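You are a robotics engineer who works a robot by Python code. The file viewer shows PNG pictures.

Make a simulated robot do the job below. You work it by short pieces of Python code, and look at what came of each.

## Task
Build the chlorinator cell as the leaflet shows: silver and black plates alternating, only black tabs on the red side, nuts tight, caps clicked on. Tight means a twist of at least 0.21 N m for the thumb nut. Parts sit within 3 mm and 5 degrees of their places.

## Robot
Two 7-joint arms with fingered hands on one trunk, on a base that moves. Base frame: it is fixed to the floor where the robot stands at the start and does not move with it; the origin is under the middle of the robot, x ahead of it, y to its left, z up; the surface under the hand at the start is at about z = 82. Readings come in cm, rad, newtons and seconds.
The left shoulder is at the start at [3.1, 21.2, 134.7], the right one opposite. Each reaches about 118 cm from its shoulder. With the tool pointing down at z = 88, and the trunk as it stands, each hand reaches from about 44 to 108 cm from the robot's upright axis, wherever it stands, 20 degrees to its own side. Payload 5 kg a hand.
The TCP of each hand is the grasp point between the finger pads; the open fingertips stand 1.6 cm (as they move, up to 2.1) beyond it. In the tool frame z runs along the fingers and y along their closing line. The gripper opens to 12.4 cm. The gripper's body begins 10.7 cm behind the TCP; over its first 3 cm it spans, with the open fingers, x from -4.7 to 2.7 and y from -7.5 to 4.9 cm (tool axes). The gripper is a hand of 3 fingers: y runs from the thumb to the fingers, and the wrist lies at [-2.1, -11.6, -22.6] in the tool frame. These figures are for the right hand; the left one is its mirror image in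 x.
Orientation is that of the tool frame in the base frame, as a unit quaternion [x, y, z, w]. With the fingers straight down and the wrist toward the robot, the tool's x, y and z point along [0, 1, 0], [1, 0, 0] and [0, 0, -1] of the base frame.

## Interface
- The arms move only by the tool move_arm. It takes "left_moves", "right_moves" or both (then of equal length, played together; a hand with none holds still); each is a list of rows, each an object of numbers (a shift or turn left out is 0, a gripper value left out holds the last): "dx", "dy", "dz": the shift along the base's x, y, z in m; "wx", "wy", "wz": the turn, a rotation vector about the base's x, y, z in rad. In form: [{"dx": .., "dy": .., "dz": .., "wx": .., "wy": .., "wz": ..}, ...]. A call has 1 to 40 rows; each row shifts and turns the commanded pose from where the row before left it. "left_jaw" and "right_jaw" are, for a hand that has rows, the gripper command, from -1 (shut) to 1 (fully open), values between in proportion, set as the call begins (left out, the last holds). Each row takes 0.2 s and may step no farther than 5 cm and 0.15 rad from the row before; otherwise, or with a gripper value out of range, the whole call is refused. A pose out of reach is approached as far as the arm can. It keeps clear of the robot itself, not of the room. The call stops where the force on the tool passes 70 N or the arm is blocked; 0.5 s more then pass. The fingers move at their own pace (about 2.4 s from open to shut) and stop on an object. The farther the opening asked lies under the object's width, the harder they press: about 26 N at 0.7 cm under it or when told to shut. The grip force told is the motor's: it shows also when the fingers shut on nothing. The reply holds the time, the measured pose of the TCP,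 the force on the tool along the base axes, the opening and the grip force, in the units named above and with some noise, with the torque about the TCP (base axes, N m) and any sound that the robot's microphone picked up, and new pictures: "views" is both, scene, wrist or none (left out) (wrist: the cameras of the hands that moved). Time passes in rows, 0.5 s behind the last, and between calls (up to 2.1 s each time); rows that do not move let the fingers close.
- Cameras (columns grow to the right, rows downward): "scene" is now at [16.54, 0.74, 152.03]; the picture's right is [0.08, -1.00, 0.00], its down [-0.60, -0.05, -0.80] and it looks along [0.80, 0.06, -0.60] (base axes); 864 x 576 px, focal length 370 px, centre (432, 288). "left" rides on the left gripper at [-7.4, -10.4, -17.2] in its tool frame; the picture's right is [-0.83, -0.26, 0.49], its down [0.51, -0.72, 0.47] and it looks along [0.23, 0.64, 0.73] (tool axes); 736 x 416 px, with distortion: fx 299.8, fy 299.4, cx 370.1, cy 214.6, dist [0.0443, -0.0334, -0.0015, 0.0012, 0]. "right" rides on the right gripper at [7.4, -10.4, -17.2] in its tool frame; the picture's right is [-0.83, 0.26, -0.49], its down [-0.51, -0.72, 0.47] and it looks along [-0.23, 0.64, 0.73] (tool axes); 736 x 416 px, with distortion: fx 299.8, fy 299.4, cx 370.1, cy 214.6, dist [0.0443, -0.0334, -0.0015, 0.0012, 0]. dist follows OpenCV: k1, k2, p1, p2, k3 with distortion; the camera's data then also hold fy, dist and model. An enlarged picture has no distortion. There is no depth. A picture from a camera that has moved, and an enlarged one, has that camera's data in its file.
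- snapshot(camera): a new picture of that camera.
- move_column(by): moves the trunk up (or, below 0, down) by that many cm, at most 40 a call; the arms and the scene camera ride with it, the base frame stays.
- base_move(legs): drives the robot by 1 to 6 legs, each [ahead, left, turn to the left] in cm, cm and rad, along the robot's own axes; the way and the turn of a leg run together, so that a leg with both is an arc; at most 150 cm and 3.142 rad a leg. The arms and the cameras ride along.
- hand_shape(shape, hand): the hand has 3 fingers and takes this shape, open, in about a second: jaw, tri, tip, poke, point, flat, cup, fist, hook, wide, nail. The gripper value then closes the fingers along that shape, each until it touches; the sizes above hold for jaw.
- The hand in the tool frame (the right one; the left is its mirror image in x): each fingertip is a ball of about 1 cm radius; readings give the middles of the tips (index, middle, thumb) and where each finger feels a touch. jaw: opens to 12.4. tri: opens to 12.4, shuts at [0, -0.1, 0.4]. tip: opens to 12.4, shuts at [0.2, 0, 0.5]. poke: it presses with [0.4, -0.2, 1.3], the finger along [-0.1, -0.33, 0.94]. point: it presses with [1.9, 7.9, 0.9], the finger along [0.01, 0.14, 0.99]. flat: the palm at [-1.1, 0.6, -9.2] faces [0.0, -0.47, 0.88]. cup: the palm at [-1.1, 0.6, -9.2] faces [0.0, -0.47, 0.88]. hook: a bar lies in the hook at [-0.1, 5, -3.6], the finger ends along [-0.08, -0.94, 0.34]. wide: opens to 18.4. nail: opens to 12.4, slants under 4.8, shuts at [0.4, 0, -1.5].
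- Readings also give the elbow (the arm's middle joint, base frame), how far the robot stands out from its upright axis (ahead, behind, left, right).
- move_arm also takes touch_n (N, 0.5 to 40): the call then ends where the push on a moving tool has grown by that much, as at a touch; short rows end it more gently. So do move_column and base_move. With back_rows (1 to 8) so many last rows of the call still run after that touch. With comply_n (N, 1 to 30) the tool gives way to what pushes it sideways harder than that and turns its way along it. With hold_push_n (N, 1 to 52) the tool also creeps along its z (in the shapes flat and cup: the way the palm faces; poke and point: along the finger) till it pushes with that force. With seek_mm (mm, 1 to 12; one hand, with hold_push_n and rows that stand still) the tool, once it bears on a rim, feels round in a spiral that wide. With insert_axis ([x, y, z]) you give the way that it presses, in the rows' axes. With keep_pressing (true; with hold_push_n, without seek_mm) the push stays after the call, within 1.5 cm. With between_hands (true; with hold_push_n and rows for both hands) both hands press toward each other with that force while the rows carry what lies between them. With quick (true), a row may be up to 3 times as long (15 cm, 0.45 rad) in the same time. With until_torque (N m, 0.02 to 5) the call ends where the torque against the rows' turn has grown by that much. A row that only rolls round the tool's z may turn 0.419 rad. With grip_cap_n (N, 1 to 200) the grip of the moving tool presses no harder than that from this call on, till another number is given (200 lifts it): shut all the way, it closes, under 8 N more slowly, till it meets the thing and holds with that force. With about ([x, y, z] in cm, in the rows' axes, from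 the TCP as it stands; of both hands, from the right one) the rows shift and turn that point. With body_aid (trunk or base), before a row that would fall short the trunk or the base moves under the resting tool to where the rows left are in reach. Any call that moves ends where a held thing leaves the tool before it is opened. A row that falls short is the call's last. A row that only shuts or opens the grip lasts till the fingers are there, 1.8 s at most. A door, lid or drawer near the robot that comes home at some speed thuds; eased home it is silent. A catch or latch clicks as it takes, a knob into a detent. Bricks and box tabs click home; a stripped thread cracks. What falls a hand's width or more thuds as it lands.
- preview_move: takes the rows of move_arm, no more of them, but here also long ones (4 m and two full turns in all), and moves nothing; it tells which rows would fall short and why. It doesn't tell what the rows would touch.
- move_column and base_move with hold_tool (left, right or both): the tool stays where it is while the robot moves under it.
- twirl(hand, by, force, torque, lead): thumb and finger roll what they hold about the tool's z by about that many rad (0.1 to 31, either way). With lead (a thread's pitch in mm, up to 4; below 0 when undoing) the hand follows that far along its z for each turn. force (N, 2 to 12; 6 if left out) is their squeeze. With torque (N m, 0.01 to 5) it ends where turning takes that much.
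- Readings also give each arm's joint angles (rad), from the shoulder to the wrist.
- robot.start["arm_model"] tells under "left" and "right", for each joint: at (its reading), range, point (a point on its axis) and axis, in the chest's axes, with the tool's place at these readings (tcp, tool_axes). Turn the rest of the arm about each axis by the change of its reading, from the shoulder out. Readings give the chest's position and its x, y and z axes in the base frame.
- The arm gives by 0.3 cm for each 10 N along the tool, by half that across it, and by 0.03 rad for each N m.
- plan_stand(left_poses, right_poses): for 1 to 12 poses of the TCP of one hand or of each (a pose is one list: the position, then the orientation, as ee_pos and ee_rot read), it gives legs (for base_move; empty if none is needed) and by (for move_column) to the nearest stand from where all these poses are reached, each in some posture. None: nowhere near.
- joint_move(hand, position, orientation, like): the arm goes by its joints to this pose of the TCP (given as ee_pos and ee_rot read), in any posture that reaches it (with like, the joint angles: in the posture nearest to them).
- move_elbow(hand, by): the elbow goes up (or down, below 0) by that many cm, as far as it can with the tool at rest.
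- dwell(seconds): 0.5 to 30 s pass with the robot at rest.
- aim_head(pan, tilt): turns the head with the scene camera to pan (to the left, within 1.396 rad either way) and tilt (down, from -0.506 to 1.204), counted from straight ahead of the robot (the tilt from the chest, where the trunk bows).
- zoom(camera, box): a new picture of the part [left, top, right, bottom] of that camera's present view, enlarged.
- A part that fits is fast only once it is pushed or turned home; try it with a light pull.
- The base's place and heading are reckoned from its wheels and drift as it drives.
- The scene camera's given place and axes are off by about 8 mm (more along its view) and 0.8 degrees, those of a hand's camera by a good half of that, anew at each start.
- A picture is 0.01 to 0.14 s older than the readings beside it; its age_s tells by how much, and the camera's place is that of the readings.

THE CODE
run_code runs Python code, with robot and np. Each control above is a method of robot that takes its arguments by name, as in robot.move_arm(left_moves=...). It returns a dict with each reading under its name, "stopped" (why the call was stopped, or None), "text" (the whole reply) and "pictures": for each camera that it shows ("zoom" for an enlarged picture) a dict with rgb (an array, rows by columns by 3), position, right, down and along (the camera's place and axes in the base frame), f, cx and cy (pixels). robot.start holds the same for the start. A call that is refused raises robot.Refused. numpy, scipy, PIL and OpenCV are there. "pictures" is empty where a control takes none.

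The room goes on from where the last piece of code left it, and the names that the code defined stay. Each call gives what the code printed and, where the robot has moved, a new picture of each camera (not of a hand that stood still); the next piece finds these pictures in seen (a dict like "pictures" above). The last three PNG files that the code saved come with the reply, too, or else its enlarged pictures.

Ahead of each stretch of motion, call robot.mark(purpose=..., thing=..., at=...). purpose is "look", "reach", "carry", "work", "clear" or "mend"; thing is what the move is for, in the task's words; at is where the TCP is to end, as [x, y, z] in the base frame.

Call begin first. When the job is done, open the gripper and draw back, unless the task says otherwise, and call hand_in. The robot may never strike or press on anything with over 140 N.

Request:
begin()

```text
The code runs in /workdir/runs/start0.
t: 0.0
left_ee_pos: [64.98, 39.39, 111.05]
left_ee_rot: [0.707, 0.707, 0.0, 0.0]
left_contact_force: [-0.4, -0.4, 0.7]
left_torque: [-0.02, -0.02, -0.02]
left_opening: 12.37
left_finger_force: 0.1
left_shape: jaw
left_fingertips: [[-0.83, 7.08, 0.36], [1.57, 7.1, 0.55], [-0.08, -7.13, 0.17]]
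left_joint angles: [0.712, 0.81, -0.066, 2.042, 0.78, -1.677, 0.38]
left_elbow: [21.42, 55.59, 106.67]
right_ee_pos: [67.17, -17.53, 108.53]
right_ee_rot: [0.707, 0.707, 0.001, 0.0]
right_contact_force: [-0.7, 0.1, 0.3]
right_torque: [0.02, 0.03, -0.01]
right_opening: 12.35
right_finger_force: 0.1
right_shape: jaw
right_fingertips: [[0.95, 7.12, 0.4], [-1.67, 7.24, 0.47], [-0.07, -7.08, 0.21]]
right_joint angles: [1.182, 0.819, -0.867, 2.089, -2.41, 1.59, -2.19]
right_elbow: [32.43, -54.29, 116.11]
trunk travel left (down, up): [-53.0, 3.3]
robot x, y, heading: [-0.13, -0.02, 0.003]
stands out: [76.7, 26.0, 65.1, 63.4]
chest position: [1.25, -0.09, 135.22]
chest axes: [[0.9691, 0.0, -0.2466], [0.0, 1.0, 0.0], [0.2466, 0.0, 0.9691]]
head pan, tilt: [0.077, 0.648]
at 0 s; pictures: scene, right, left
```

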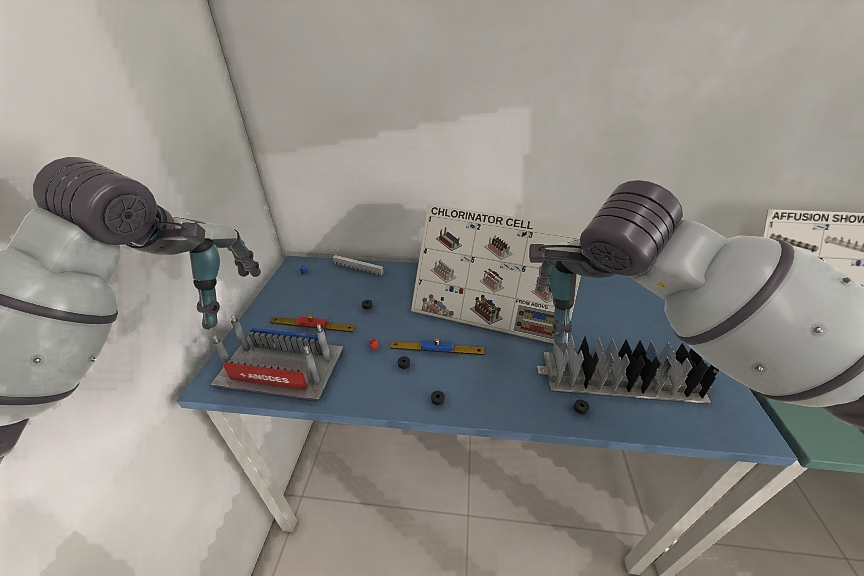

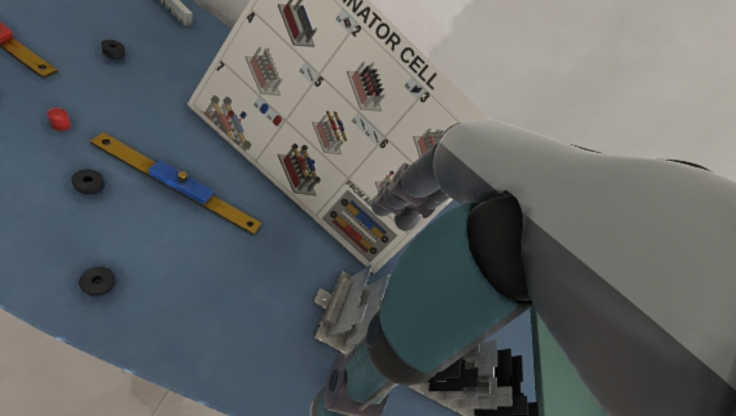

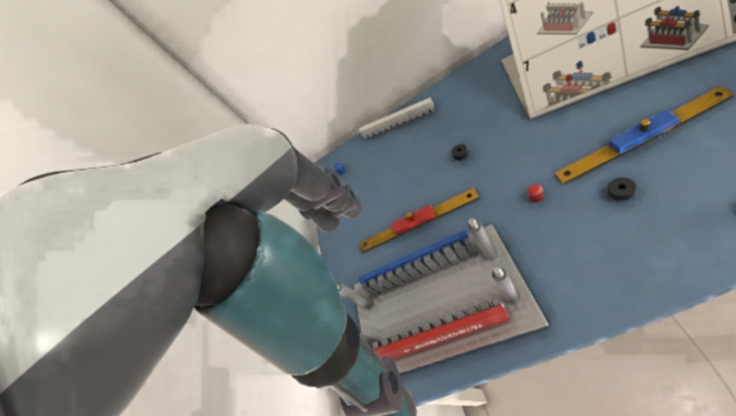

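```python
from PIL import Image
import cv2, os
print(robot.start.keys())
print(robot.start['arm_model'])
def save(p,name,scale=1):
    im=Image.fromarray(p['rgb'].astype(np.uint8))
    if scale!=1: im=im.resize((int(im.width*scale),int(im.height*scale)),Image.LANCZOS)
    im.save(name)
z=robot.zoom(camera='scene',box=[405,195,585,345]); p=z['pictures']['zoom']; print({k:v for k,v in p.items() if k!='rgb'}, p['rgb'].shape); save(p,'a.png')
z=robot.zoom(camera='scene',box=[195,295,375,415]); save(z['pictures']['zoom'],'b.png')
z=robot.zoom(camera='scene',box=[530,310,730,420]); save(z['pictures']['zoom'],'c.png')
```

```text
dict_keys(['stopped', 'text', 't', 'left_ee_pos', 'left_ee_rot', 'left_contact_force', 'left_torque', 'left_opening', 'left_finger_force', 'left_shape', 'left_fingertips', 'left_joint angles', 'left_elbow', 'right_ee_pos', 'right_ee_rot', 'right_contact_force', 'right_torque', 'right_opening', 'right_finger_force', 'right_shape', 'right_fingertips', 'right_joint angles', 'right_elbow', 'trunk travel left (down, up)', 'robot x, y, heading', 'stands out', 'chest position', 'chest axes', 'head pan, tilt', 'pictures', 'arm_model'])
{'left': {'at': [0.71279, 0.81001, -0.06545, 2.04256, 0.77981, -1.67709, 0.38118], 'range': [[-1.15192, 2.96706], [-0.40143, 2.56563], [-2.56563, 2.56563], [0.03491, 2.51327], [-2.86234, 2.86234], [-2.00713, 2.00713], [-3.00197, 3.00197]], 'point': [[2.0, 12.79, 0.0], [2.0, 21.17, 0.0], [8.47, 31.57, -7.49], [26.39, 55.66, -22.74], [36.11, 52.69, -12.29], [50.98, 41.6, 11.32], [55.27, 41.6, 7.88]], 'axis': [[0.0, -1.0, 0.0], [0.7566, 0.0, 0.6539], [-0.4509, -0.7243, 0.5216], [0.4232, -0.688, -0.5896], [-0.4952, 0.3693, -0.7864], [-0.2326, -0.9285, -0.2896], [-0.7798, 0.0001, 0.626]], 'slides': [False, False, False, False, False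, False, False], 'tcp': [67.75, 39.46, -7.68], 'tool_axes': [[-0.0003, 1.0, -0.0005], [0.9693, 0.0004, 0.246], [0.246, -0.0004, -0.9693]]}, 'right': {'at': [1.18141, 0.81804, -0.86795, 2.08846, -2.41065, 1.58947, -2.18969], 'range': [[-1.15192, 2.96706], [-0.40143, 2.56563], [-2.56563, 2.56563], [0.03491, 2.51327], [-2.86234, 2.86234], [-2.00713, 2.00713], [-3.00197, 3.00197]], 'point': [[2.0, -12.8, 0.0], [2.0, -21.17, 0.0], [11.08, -31.65, -3.72], [34.99, -54.21, -11.03], [43.23, -44.06, -4.59], [53.68, -19.6, 9.36], [57.97, -19.6, 5.93]], 'axis': [[0.0, -1.0, 0.0], [-0.3796, 0.0, -0.9252], [0.6325, -0.7298, -0.2595], [-0.1469, -0.4419, 0.8849], [0.3479, 0.8144, 0.4645], [-0.5088, 0.5801, -0.6361], [0.7809, -0.0002, -0.6247]], 'slides': [False, False, False, False, False, False, False], 'tcp': [70.48, -17.47, -9.62], 'tool_axes': [[0.0001, 1.0, -0.0001], [0.9688, -0.0001, 0.2477], [0.2477, -0.0002, -0.9688]]}}
{'position': array([ 16.54,   0.74, 152.03]), 'right': array([ 0.0771, -0.997 ,  0.    ]), 'down': array([-0.6016, -0.0465, -0.7974]), 'along': array([ 0.7951,  0.0614, -0.6034]), 'f': 1420.0, 'cx': 190.1, 'cy': 357.1, 'age_s': 0.029} (576, 864, 3)
at 0 s; pictures: a.png, b.png, c.png
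```

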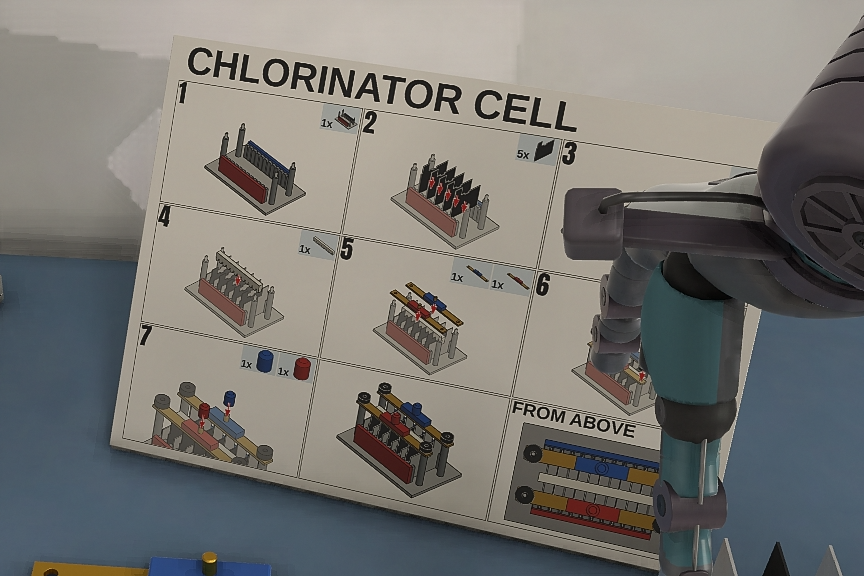

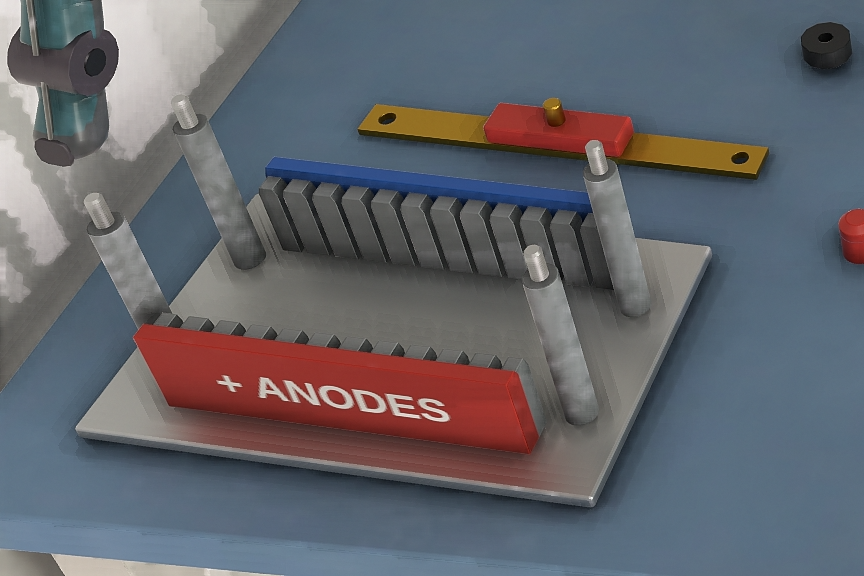

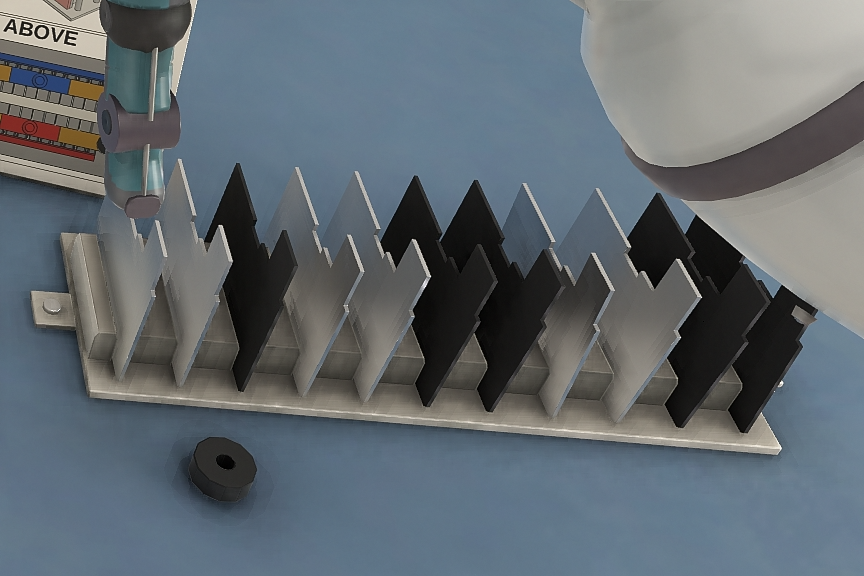

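```python
def zm(cam,box,name=None):
    z=robot.zoom(camera=cam,box=[float(b) for b in box]); p=z['pictures']['zoom']
    if name: save(p,name)
    return p
p=zm('scene',[420,210,540,260],'a.png')
p=zm('scene',[475,222,535,262],'a.png')
p=zm('scene',[415,248,490,290],'b.png')
p=zm('scene',[470,255,530,297],'c.png')
```

```text
at 0 s; pictures: a.png, b.png, c.png
```

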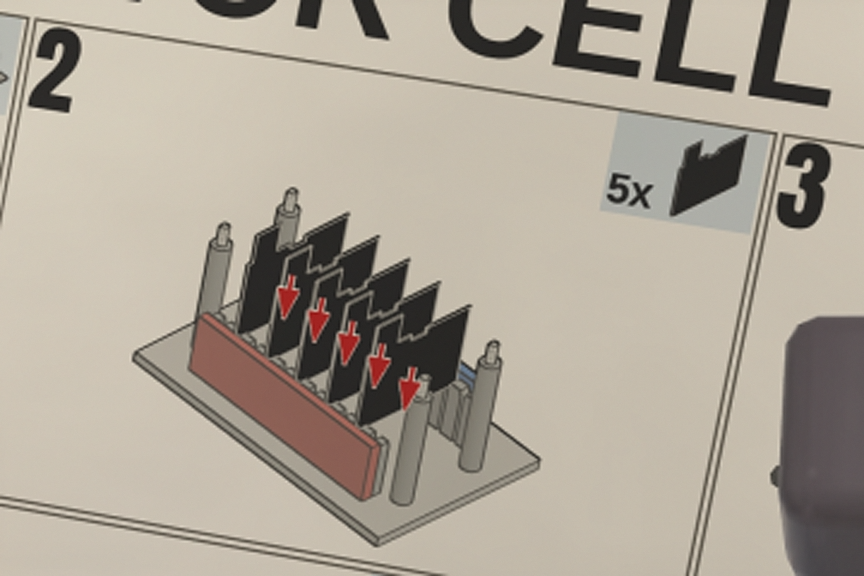

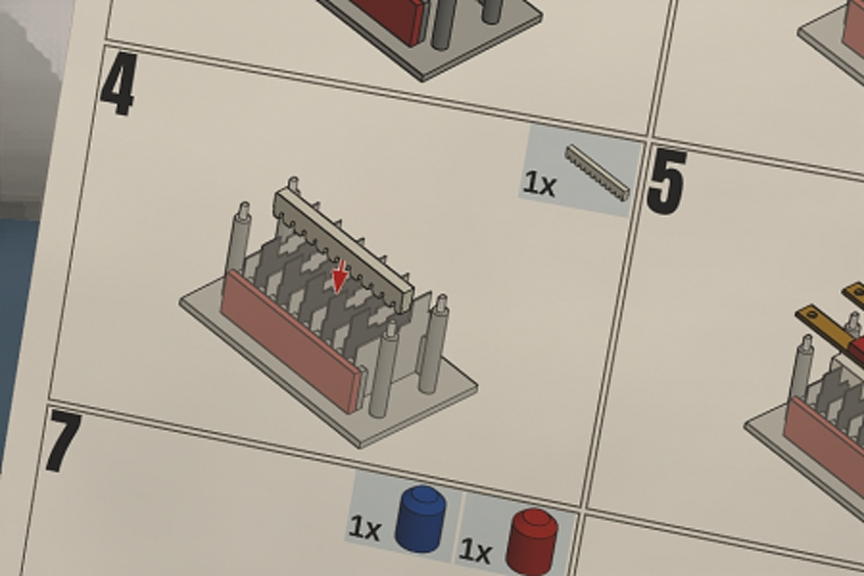

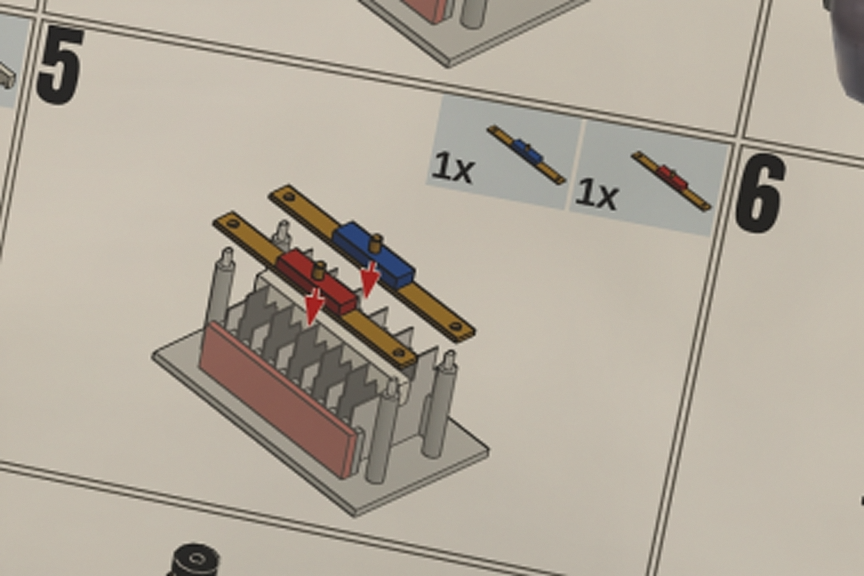

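```python
p=zm('scene',[410,278,475,322],'a.png')
p=zm('scene',[460,286,520,330],'b.png')
p=zm('scene',[505,295,570,340],'c.png')
```

```text
at 0 s; pictures: a.png, b.png, c.png
```

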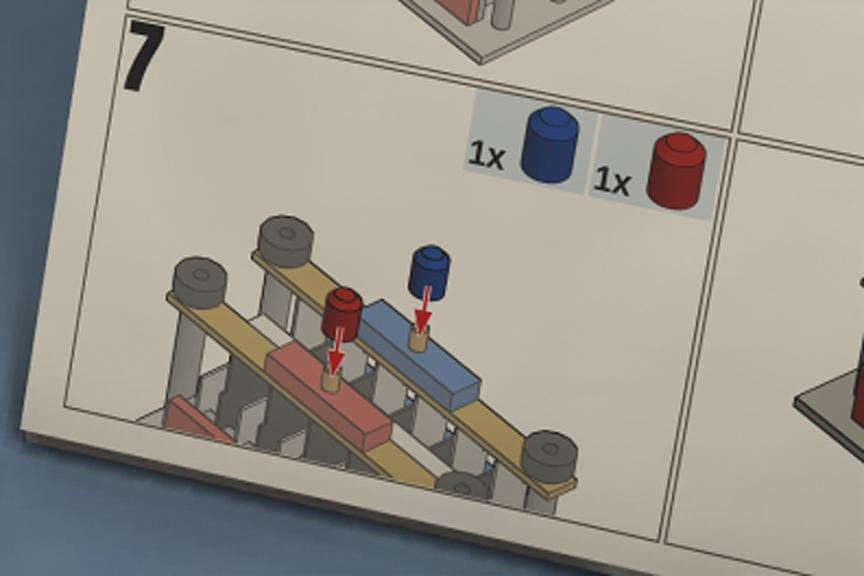

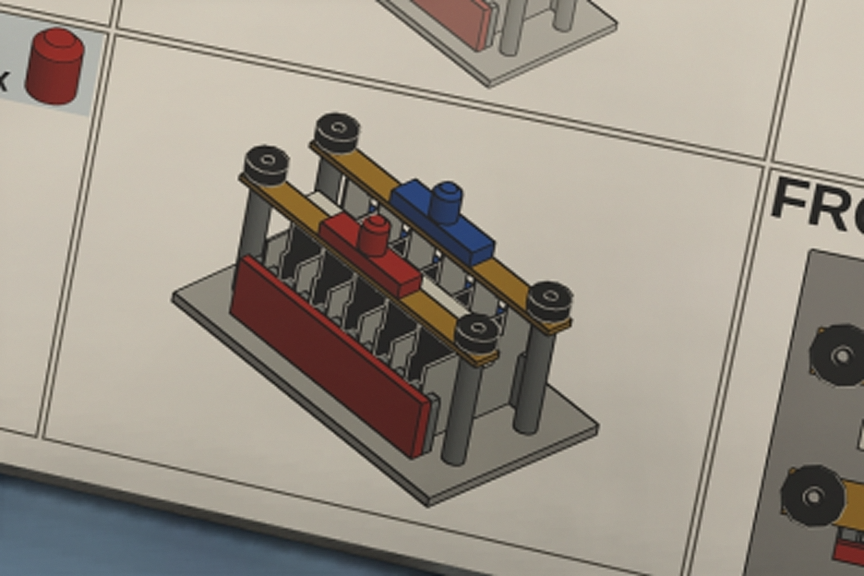

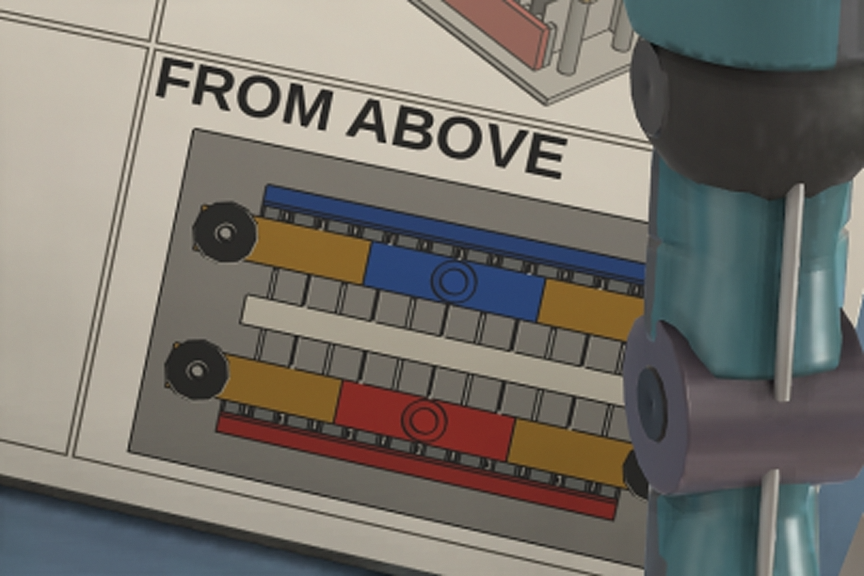

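```python
p=zm('scene',[535,325,635,405],'a.png')
p=zm('scene',[625,325,725,410],'b.png')
p=zm('right',[300,100,480,290],'c.png')
```

```text
at 0 s; pictures: a.png, b.png, c.png
```

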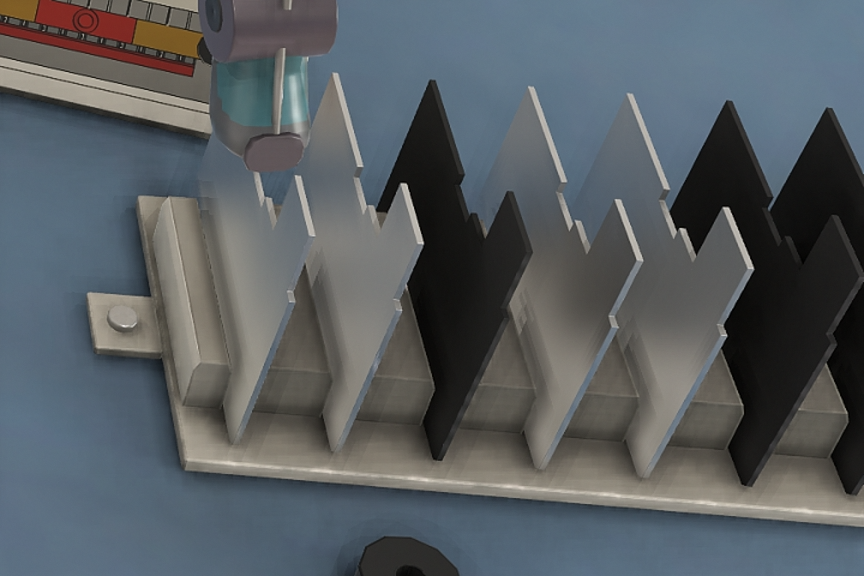

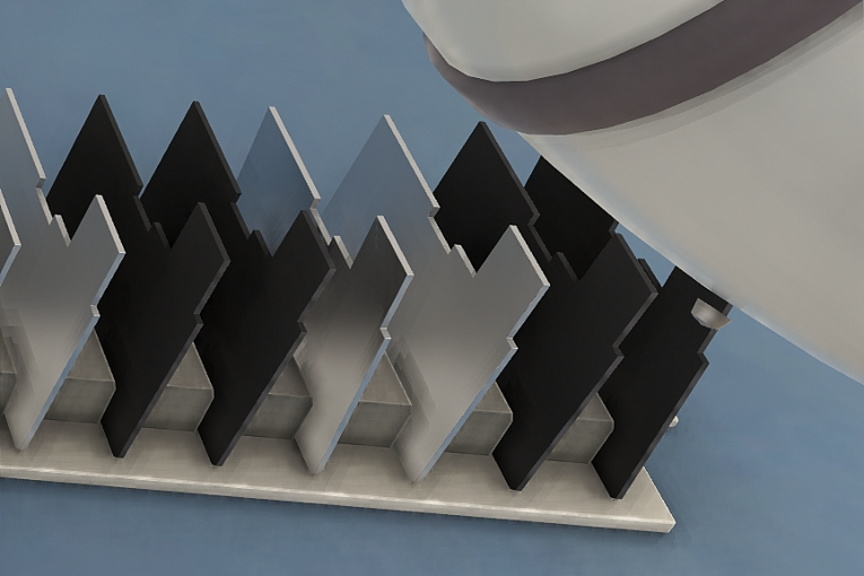

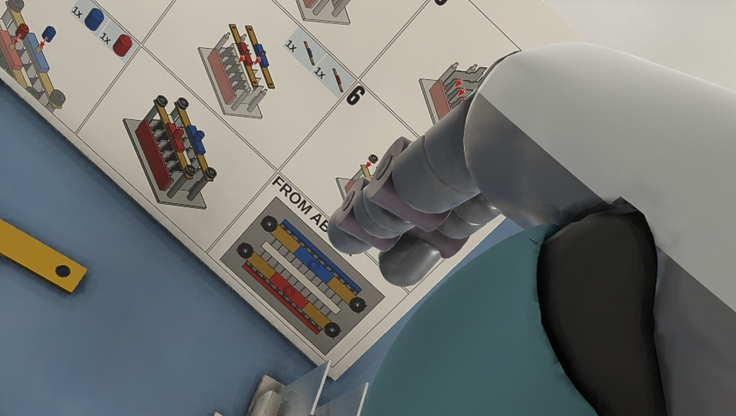

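```python
p=zm('scene',[285,245,395,318],'a.png')
p=zm('scene',[355,320,495,413],'b.png')
p=zm('left',[330,180,570,380],'c.png')
```

```text
at 0 s; pictures: a.png, b.png, c.png
```

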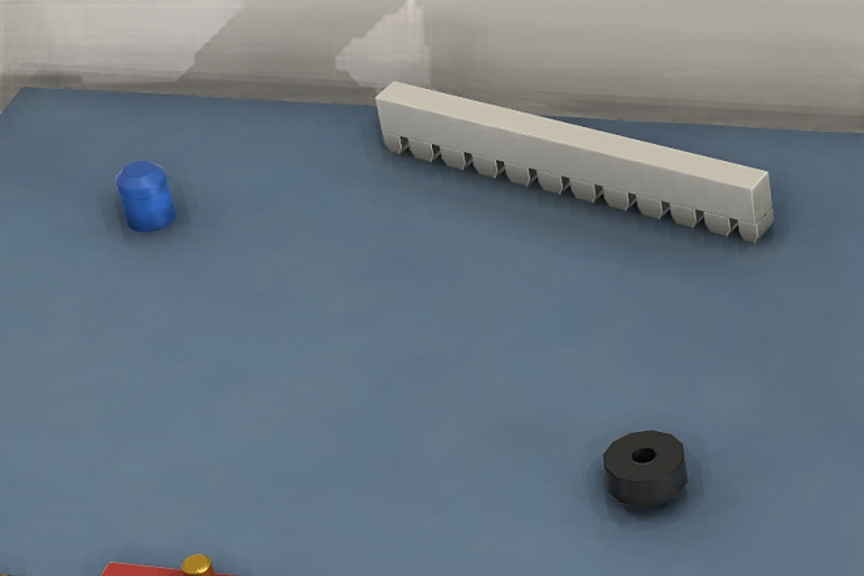

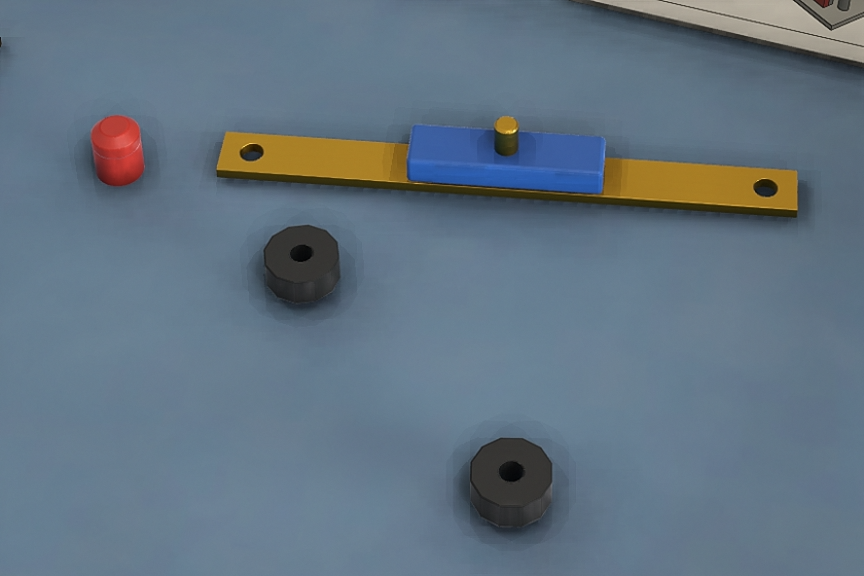

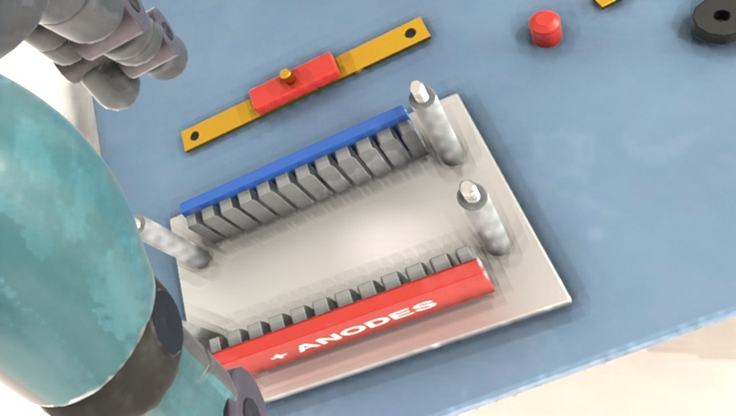

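```python
from scipy.spatial.transform import Rotation as R
from scipy.optimize import least_squares
import pickle
np.set_printoptions(precision=3,suppress=True,linewidth=160)
def axes(p):
    M=np.array([p['right'],p['down'],p['along']],float).T
    U,S,Vt=np.linalg.svd(M); return U@Vt
def ray(p,u,v):
    if 'dist' in p and p['dist'] is not None:
        K=np.array([[p['f'],0,p['cx']],[0,p.get('fy',p['f']),p['cy']],[0,0,1]])
        xy=cv2.undistortPoints(np.array([[[u,v]]],float),K,np.array(p['dist'],float))[0,0]
    else: xy=np.array([(u-p['cx'])/p['f'],(v-p['cy'])/p['f']])
    d=axes(p)@np.array([xy[0],xy[1],1]); return np.array(p['position'],float),d/np.linalg.norm(d)
def onz(p,u,v,z):
    o,d=ray(p,u,v); return o+d*(z-o[2])/d[2]
def onplane(p,u,v,P0,n):
    o,d=ray(p,u,v); return o+d*np.dot(np.array(P0)-o,n)/np.dot(d,n)
def proj(p,X):
    X=np.atleast_2d(np.array(X,float)); c=(X-np.array(p['position']))@axes(p)
    if 'dist' in p and p['dist'] is not None:
        K=np.array([[p['f'],0,p['cx']],[0,p.get('fy',p['f']),p['cy']],[0,0,1]])
        return cv2.projectPoints(c,np.zeros(3),np.zeros(3),K,np.array(p['dist'],float))[0][:,0]
    return np.stack([p['cx']+p['f']*c[:,0]/c[:,2],p['cy']+p['f']*c[:,1]/c[:,2]],1)
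def tri(*obs):
    A=np.zeros((3,3));b=np.zeros(3);rs=[]
    for p,u,v in obs:
        o,d=ray(p,u,v);M=np.eye(3)-np.outer(d,d);A+=M;b+=M@o;rs.append((o,M))
    X=np.linalg.solve(A,b); return X,[round(float(np.linalg.norm(M@(X-o))),2) for o,M in rs]
P={}
P['s_cellL']=zm('scene',[200,305,296,400],'a.png')
P['s_cellR']=zm('scene',[265,312,361,405],'b.png')
P['l_cell']=zm('left',[335,205,560,375],'c.png')
for k in P: print(k,{a:b for a,b in P[k].items() if a!='rgb'})
print({a:b for a,b in robot.start['pictures']['left'].items() if a!='rgb'})
print({a:b for a,b in robot.start['pictures']['right'].items() if a!='rgb'})
print(os.getcwd())
```

```text
s_cellL {'position': array([ 16.54,   0.74, 152.03]), 'right': array([ 0.077, -0.997,  0.   ]), 'down': array([-0.602, -0.046, -0.797]), 'along': array([ 0.795,  0.061, -0.603]), 'f': 2242.2, 'cx': 1547.6, 'cy': -103.1, 'age_s': 0.029}
s_cellR {'position': array([ 16.54,   0.74, 152.03]), 'right': array([ 0.077, -0.997,  0.   ]), 'down': array([-0.602, -0.046, -0.797]), 'along': array([ 0.795,  0.061, -0.603]), 'f': 2290.4, 'cx': 1169.0, 'cy': -148.6, 'age_s': 0.029}
l_cell {'position': array([ 54.72,  32.14, 128.36]), 'right': array([-0.262, -0.831, -0.491]), 'down': array([-0.723,  0.506, -0.47 ]), 'along': array([ 0.639,  0.232, -0.733]), 'f': 738.2, 'cx': 180.7, 'cy': 23.5, 'age_s': 0.03}
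{'position': array([ 54.72,  32.14, 128.36]), 'right': array([-0.262, -0.831, -0.491]), 'down': array([-0.723,  0.506, -0.47 ]), 'along': array([ 0.639,  0.232, -0.733]), 'f': 299.8, 'cx': 370.1, 'cy': 214.6, 'fy': 299.4, 'dist': array([ 0.044, -0.033, -0.002,  0.001,  0.   ]), 'model': 'radial', 'age_s': 0.03}
{'position': array([ 56.66, -10.12, 125.54]), 'right': array([ 0.261, -0.83 ,  0.493]), 'down': array([-0.721, -0.508, -0.472]), 'along': array([ 0.642, -0.232, -0.731]), 'f': 299.8, 'cx': 370.1, 'cy': 214.6, 'fy': 299.4, 'dist': array([ 0.044, -0.033, -0.002,  0.001,  0.   ]), 'model': 'radial', 'age_s': 0.036}
/workdir/runs/start0
at 0 s; pictures: a.png, b.png, c.png
```

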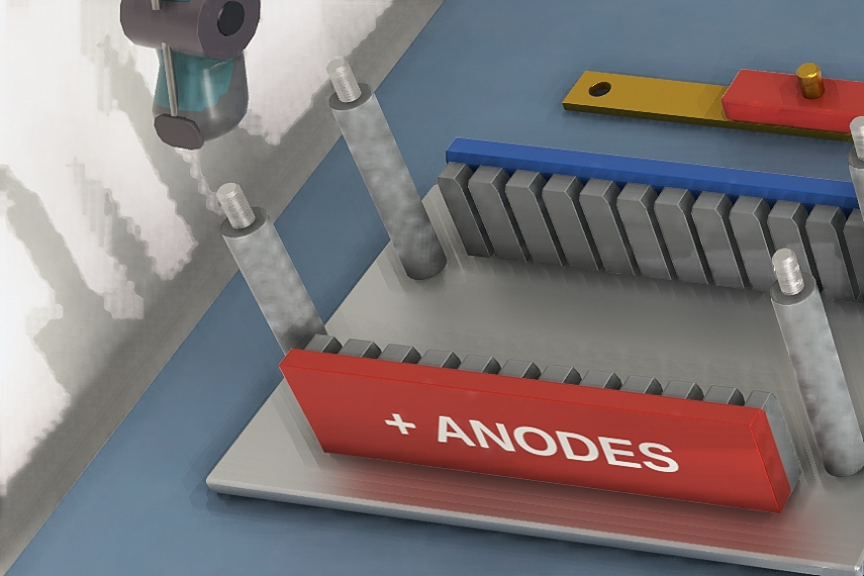

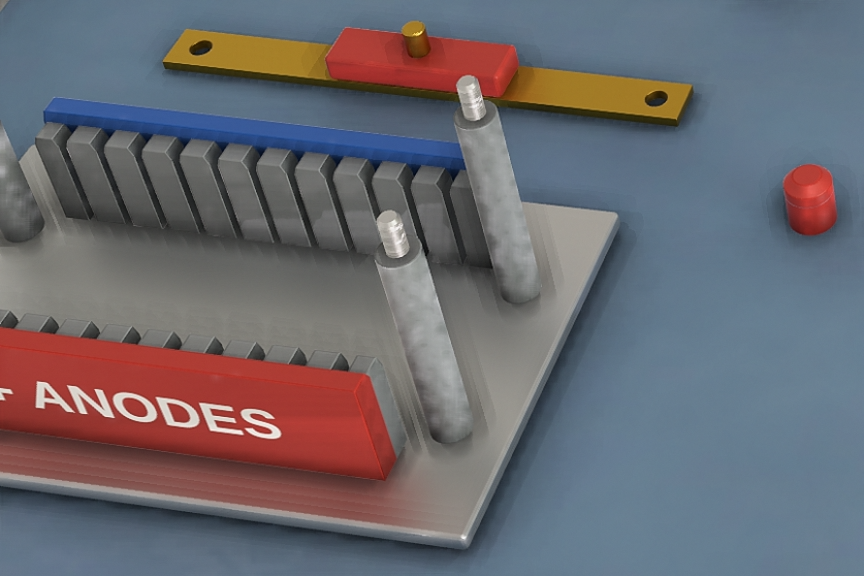

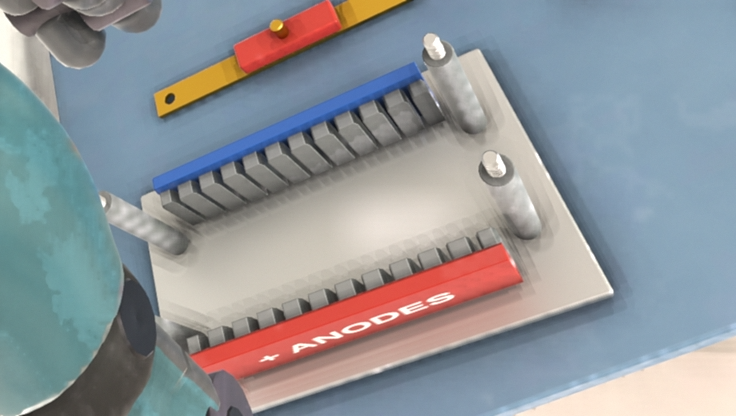

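```python
a,b,c=P['s_cellL'],P['s_cellR'],P['l_cell']
print('post far right top',tri((b,467,80),(c,431,38)))
print('post near right top',tri((b,389,216),(c,491,156)))
print('post far left top',tri((a,338,63),(c,103,199)))
print('base near right corner',tri((b,466,540),(c,612,291)))
print('base far right',tri((b,618,212),(c,479,49)))
print('red bar left hole',tri((b,201,48),(c,170,98)))
print('red bar stud',tri((b,414,28),(c,277,25)))
print('blue wall left far top',tri((b,52,97),(c,153,178)))
print('red wall right near bottom',tri((b,386,479),(c,522,281)))
print('red wall right near top',tri((b,357,390),(c,511,257)))
for n,(p,u,v,z) in dict(nl=(a,207,481,82.6),nr=(b,466,540,82.6),fr=(b,618,212,82.6)).items(): print(n,onz(p,u,v,z))
S=robot.start['pictures']['scene']
for n,(u,v) in dict(nut1=(367,303),nut2=(404,361),nut3=(437,396),nut4=(581,405),capb=(303,269),capr=(374,343),comb=(358,266),barB=(437,347),barR=(312,324),tNL=(178,401),tNR=(797,459),tFL=(288,256),rackL=(551,389),rackR=(710,402),leafL=(411,311)).items(): print(n,onz(S,u,v,82.5))
```

```text
post far right top (array([74.101, 30.483, 96.252]), [0.46, 0.46])
post near right top (array([67.602, 31.044, 96.185]), [0.42, 0.42])
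post far left top (array([72.83, 48.15, 99.39]), [0.07, 0.07])
base near right corner (array([63.257, 29.241, 84.79 ]), [0.48, 0.48])
base far right (array([78.359, 27.89 , 85.265]), [0.57, 0.57])
red bar left hole (array([86.574, 48.301, 85.53 ]), [0.34, 0.34])
red bar stud (array([85.959, 38.278, 87.694]), [0.48, 0.48])
blue wall left far top (array([77.668, 48.897, 91.105]), [0.23, 0.23])
red wall right near bottom (array([65.261, 32.734, 85.208]), [0.49, 0.49])
red wall right near top (array([65.16 , 32.567, 90.218]), [0.4, 0.4])
nl [67.236 55.987 82.6  ]
nr [65.169 29.847 82.6  ]
fr [81.48 28.74 82.6 ]
nut1 [99.344 26.42  82.5  ]
nut2 [77.813 12.415 82.5  ]
nut3 [68.121  3.598 82.5  ]
nut4 [ 68.201 -28.106  82.5  ]
capb [115.327  51.627  82.5  ]
capr [83.325 21.05  82.5  ]
comb [118.52   33.722  82.5  ]
barB [83.167  4.598 82.5  ]
barR [89.18  39.582 82.5  ]
tNL [62.366 60.827 82.5  ]
tNR [ 58.949 -66.789  82.5  ]
tFL [122.854  59.771  82.5  ]
rackL [ 72.046 -22.299  82.5  ]
rackR [ 71.195 -56.771  82.5  ]
leafL [96.747 13.003 82.5  ]
at 0 s; pictures: none, as the robot has not moved
```

```python
P['s_rack1']=zm('scene',[530,320,650,400],'a.png')
P['s_rack2']=zm('scene',[610,328,730,408],'b.png')
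P['r_rack']=zm('right',[290,250,550,416],'c.png')
for n,(u,v) in dict(w1=(311,420),w2=(253,575),w3=(280,495)).items(): print(n,onz(S,u,v,0))
```

```text
w1 [111.572  64.265   0.   ]
w2 [52.718 63.919  0.   ]
w3 [78.326 65.216  0.   ]
at 0 s; pictures: a.png, b.png, c.png
```

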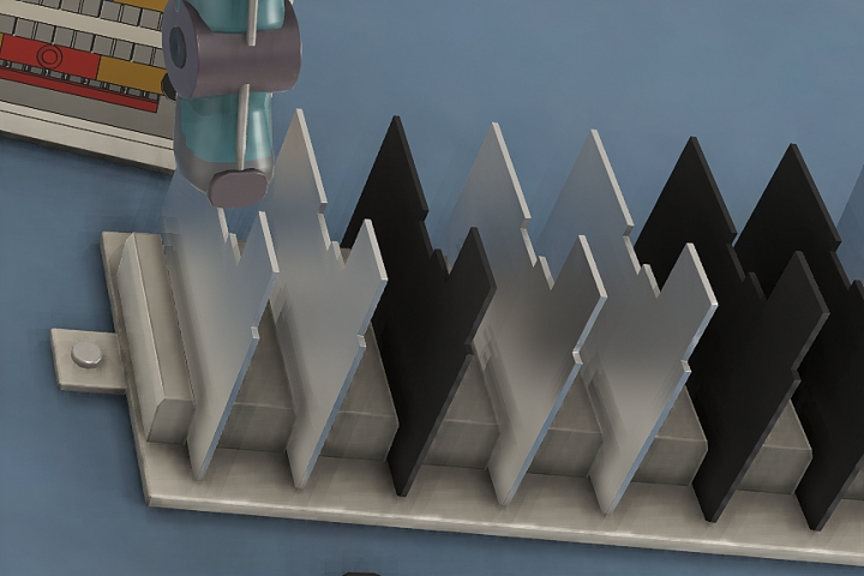

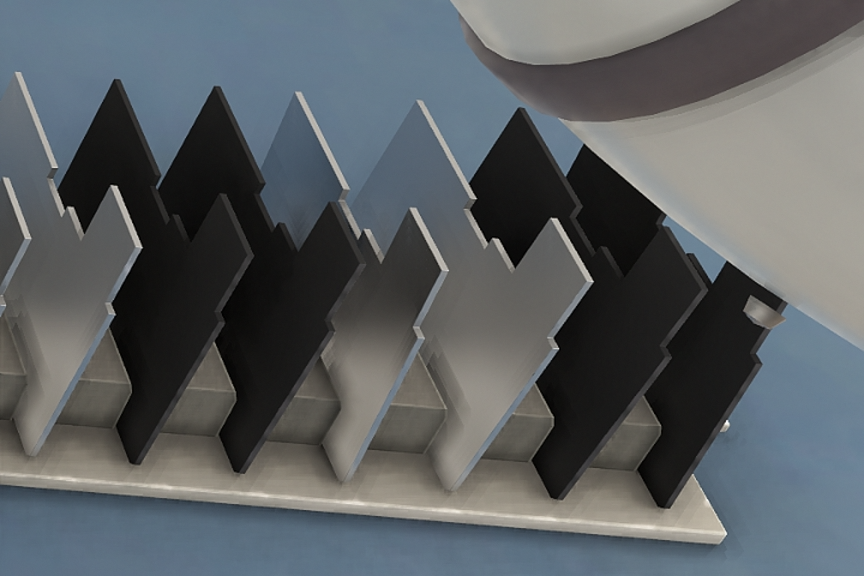

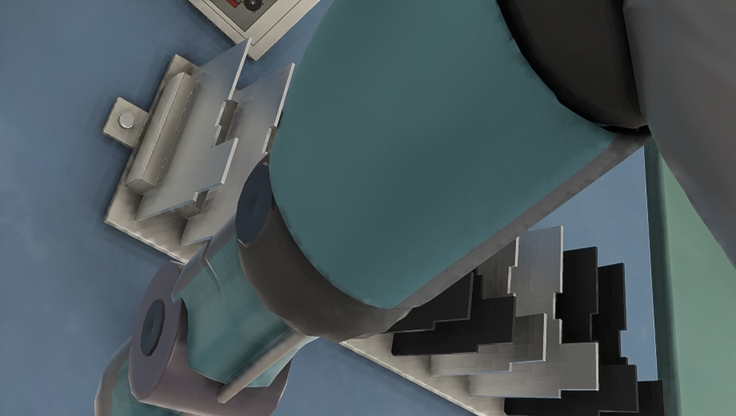

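```python
a=P['s_rack1'];b=P['s_rack2'];c=P['r_rack']
print('bolt',tri((a,86,353),(c,126,120)))
print('rack NL',tri((a,149,499),(c,105,220)))
print('pl1 bottom near',tri((a,197,481),(c,137,220)))
print('pl1 tab near',tri((a,275,272),(c,221,183)))
print('pl1 tab far',tri((a,262,211),(c,237,139)))
print('pl2 far top',tri((a,299,109),(c,294,63)))
print('pl9 far top',tri((b,420,100),(c,563,226)))
print('pl9 tab near',tri((b,590,281),(c,598,390)))
print('pl9 tab far',tri((b,556,218),(c,598,342)))
zb=83.0
bot=[(a,197,481),(a,298,489),(a,402,496),(a,503,506),(a,605,515),(a,711,522),(a,815,530),(b,342,485),(b,450,491),(b,556,499),(b,664,508)]
B=np.array([onz(p,u,v,zb) for p,u,v in bot]);print(B,np.diff(B,axis=0))
e1=onz(a,149,499,zb);e2=onz(b,725,535,zb);e3=onz(a,103,233,zb);print(e1,e2,e3)
d=(e2-e1)/np.linalg.norm(e2-e1);print('rack dir',d,np.degrees(np.arctan2(d[0],-d[1])))
for nm,(u,v) in dict(bot=(450,491),step0=(557,346),step1=(552,337),tabn=(590,281),tabf=(556,218),tabfb=(513,272),n1=(497,238),n2=(469,207),n3=(474,198),far=(420,100)).items():
    print(nm,onplane(b,u,v,B[8],d)-B[8])
```

```text
bolt (array([ 72.503, -19.469,  88.58 ]), [0.21, 0.21])
rack NL (array([ 67.854, -20.67 ,  87.665]), [0.15, 0.15])
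pl1 bottom near (array([ 68.415, -22.123,  87.939]), [0.17, 0.17])
pl1 tab near (array([ 68.322, -22.211,  97.048]), [0.01, 0.01])
pl1 tab far (array([ 70.122, -22.129,  97.545]), [0.01, 0.01])
pl2 far top (array([ 75.724, -24.586,  96.163]), [0.08, 0.08])
pl9 far top (array([ 76.959, -45.64 ,  93.948]), [0.56, 0.56])
pl9 tab near (array([ 68.469, -45.928,  95.712]), [0.5, 0.5])
pl9 tab far (array([ 70.735, -46.072,  95.704]), [0.51, 0.51])
[[ 72.38  -23.692  83.   ]
 [ 72.311 -26.821  83.   ]
 [ 72.289 -30.035  83.   ]
 [ 72.142 -33.106  83.   ]
 [ 72.037 -36.199  83.   ]
 [ 72.02  -39.422  83.   ]
 [ 71.96  -42.552  83.   ]
 [ 71.721 -45.563  83.   ]
 [ 71.749 -48.809  83.   ]
 [ 71.695 -51.945  83.   ]
 [ 71.608 -55.105  83.   ]] [[-0.069 -3.129  0.   ]
 [-0.022 -3.215  0.   ]
 [-0.147 -3.071  0.   ]
 [-0.105 -3.092  0.   ]
 [-0.017 -3.223  0.   ]
 [-0.06  -3.13   0.   ]
 [-0.239 -3.011  0.   ]
 [ 0.028 -3.246  0.   ]
 [-0.054 -3.135  0.   ]
 [-0.087 -3.161  0.   ]]
[ 71.556 -22.048  83.   ] [ 70.732 -56.468  83.   ] [ 82.927 -22.46   83.   ]
rack dir [-0.024 -1.     0.   ] -1.371211568584979
bot [0. 0. 0.]
step0 [-0.476  0.011  7.447]
step1 [-0.145  0.003  7.45 ]
tabn [-0.221  0.005  9.989]
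tabf [ 2.072 -0.05  10.11 ]
tabfb [ 2.406 -0.058  7.367]
n1 [ 3.643 -0.087  7.491]
n2 [ 5.277 -0.126  7.082]
n3 [ 5.285 -0.126  7.479]
far [ 9.447 -0.226  7.541]
at 0 s; pictures: none, as the robot has not moved
```

```python
R0=R.from_quat([2**-.5,2**-.5,0,0])
def RY(deg): return R.from_euler('z',deg,degrees=True)*R0
st=dict(robot.start)
def pose(h): return np.array(st[h+'_ee_pos'],float),R.from_quat(st[h+'_ee_rot'])
def row(dp,w=(0,0,0)): return dict(dx=float(dp[0])/100,dy=float(dp[1])/100,dz=float(dp[2])/100,wx=float(w[0]),wy=float(w[1]),wz=float(w[2]))
def prev(h,wps):
    p,r=pose(h);rows=[]
    for q,rr in wps:
        rows.append(row(np.array(q)-p,(rr*r.inv()).as_rotvec()));p=np.array(q,float);r=rr
    try:
        o=robot.preview_move(**{h+'_moves':rows});print(o['text'])
    except robot.Refused as e: print('refused',e)
prev('right',[((74,-53,106),RY(89)),((74,-53,91),RY(89)),((74,-53,108),RY(89)),((70,0,108),RY(89))])
prev('right',[((74,-23,106),RY(-89)),((74,-23,91),RY(-89)),((74,-23,108),RY(-89))])
prev('right',[((74,-46,106),RY(-89)),((74,-46,91),RY(-89)),((74,-46,108),RY(-89))])
for poses in [[(72,48,91,86),(74,-53,91,89),(74,-23,91,-91),(74,-47,91,-91)]]:
    print(robot.plan_stand(right_poses=[list(p[:3])+list(RY(p[3]).as_quat()) for p in poses]))
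```

```text
right hand would fall short: row 1, 2, 3, 4 (row 1: joint 7 at its end (1 is at the shoulder); short by 23.0 cm and 0.977 rad; another posture of the arm reaches the last pose; with body_aid the robot looks for a place from which the rows are in reach)
right fingertips at the last pose, as now bent (base frame): [[69.2, 7.2, 107.6], [71.7, 7.2, 107.5], [69.8, -7.1, 107.8]]
every row is in reach
right fingertips at the last pose, as now bent (base frame): [[75.0, -30.0, 107.6], [72.5, -30.2, 107.5], [73.8, -15.7, 107.8]]
every row is in reach
right fingertips at the last pose, as now bent (base frame): [[75.0, -53.0, 107.6], [72.5, -53.2, 107.5], [73.8, -38.7, 107.8]]
{'stopped': None, 'text': 'legs: [[22.5, 7.5, 0.0]]\nby: 0.0', 'legs': [[22.5, 7.5, 0.0]], 'by': 0.0, 'pictures': {}}
at 0 s; pictures: scene
```

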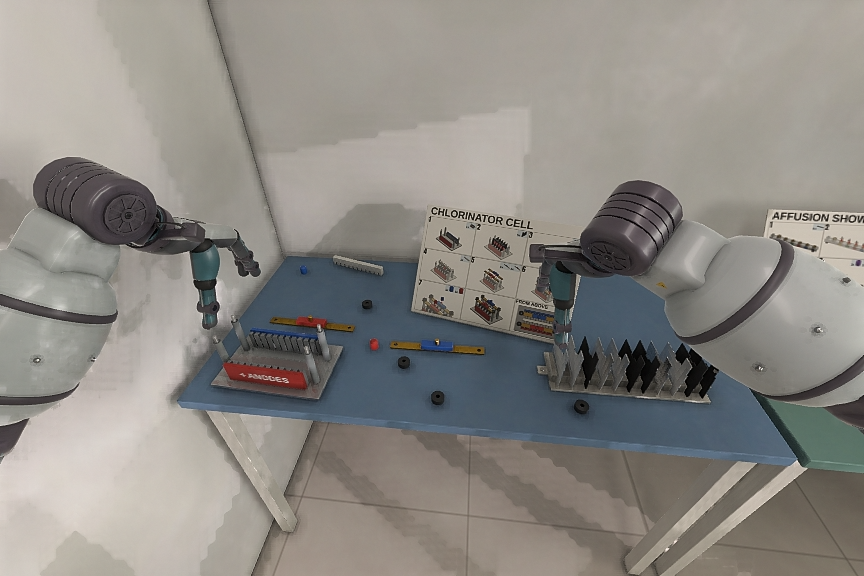

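```python
AM=robot.start['arm_model']
def fk(h,q,full=False):
    m=AM[h];Rm=np.eye(3);t=np.zeros(3);pts=[]
    for i in range(7):
        pt=np.array(m['point'][i]);ax=np.array(m['axis'][i]);ax/=np.linalg.norm(ax)
        pts.append(Rm@pt+t)
        Ri=R.from_rotvec(ax*(q[i]-m['at'][i])).as_matrix()
        t=Rm@(pt-Ri@pt)+t;Rm=Rm@Ri
    p=Rm@np.array(m['tcp'])+t;Rt=Rm@np.array(m['tool_axes']).T
    return (p,Rt,np.array(pts)) if full else (p,Rt)
def chest(): return np.array(st['chest position']),np.array(st['chest axes']).T
print(chest())
cp,cR=chest()
for h in ('left','right'):
    p,Rt,pts=fk(h,st[h+'_joint angles'],True);print(cp+cR@p,(cp[:,None]+cR@pts.T).T)
def ps(h,poses):
    o=robot.plan_stand(**{h+'_poses':[list(map(float,p[:3]))+list(RY(p[3]).as_quat()) for p in poses]});return o['text'].replace('\n',' ')
for h in ('right','left'):
  for p in [(72,48,91,86),(72,40,91,86),(72,33,91,86),(72,48,91,-94),(72,33,91,-94),(74,-53,91,89),(74,-23,91,89),(74,-23,91,-91),(74,-47,91,-91),(116,33,87,-15),(114,51,87,0),(98,26,86,0)]:
    print(h,p,ps(h,[p]))
```

```text
(array([  1.25,  -0.09, 135.22]), array([[ 0.969,  0.   ,  0.247],
       [ 0.   ,  1.   ,  0.   ],
       [-0.247,  0.   ,  0.969]]))
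[ 64.997  39.37  110.984] [[  3.188  12.7   134.727]
 [  3.188  21.08  134.727]
 [  7.604  31.48  125.869]
 [ 21.195  55.568 106.659]
 [ 33.204  52.599 114.37 ]
 [ 53.468  41.509 133.552]
 [ 56.77   41.508 129.155]]
[ 67.182 -17.621 108.598] [[  3.188 -12.89  134.727]
 [  3.188 -21.26  134.727]
 [ 11.066 -31.749 128.893]
 [ 32.425 -54.335 115.942]
 [ 41.999 -44.191 120.165]
 [ 55.566 -19.74  131.127]
 [ 58.88  -19.743 126.748]]
right (72, 48, 91, 86) legs: [[15.0, 15.0, 0.0]] by: 0.0
right (72, 40, 91, 86) legs: [[7.5, 7.5, 0.0]] by: -10.0
right (72, 33, 91, 86) legs: [[7.5, 0.0, 0.0]] by: -10.0
right (72, 48, 91, -94) legs: [[30.0, 22.5, 0.0]] by: 0.0
right (72, 33, 91, -94) legs: [[15.0, 22.5, 0.0]] by: 0.0
right (74, -53, 91, 89) legs: [[7.5, -7.5, 0.0]] by: -10.0
right (74, -23, 91, 89) legs: [] by: -10.0
right (74, -23, 91, -91) legs: [] by: 0.0
right (74, -47, 91, -91) legs: [] by: 0.0
right (116, 33, 87, -15) legs: [[37.5, 15.0, 0.0]] by: -10.0
right (114, 51, 87, 0) legs: [[37.5, 30.0, 0.0]] by: -10.0
right (98, 26, 86, 0) legs: [[15.0, 15.0, 0.0]] by: -10.0
left (72, 48, 91, 86) legs: [] by: 0.0
left (72, 40, 91, 86) legs: [] by: 0.0
left (72, 33, 91, 86) legs: [] by: 0.0
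left (72, 48, 91, -94) legs: [[7.5, 0.0, 0.0]] by: -10.0
left (72, 33, 91, -94) legs: [] by: -10.0
left (74, -53, 91, 89) legs: [[22.5, -37.5, 0.0]] by: 0.0
left (74, -23, 91, 89) legs: [[7.5, -7.5, 0.0]] by: -20.0
left (74, -23, 91, -91) legs: [[7.5, -7.5, 0.0]] by: 0.0
left (74, -47, 91, -91) legs: [[22.5, -7.5, 0.0]] by: 0.0
left (116, 33, 87, -15) legs: [[30.0, 0.0, 0.0]] by: -10.0
left (114, 51, 87, 0) legs: [[30.0, 0.0, 0.0]] by: -10.0
left (98, 26, 86, 0) legs: [[7.5, 0.0, 0.0]] by: -10.0
at 0 s; pictures: scene
```

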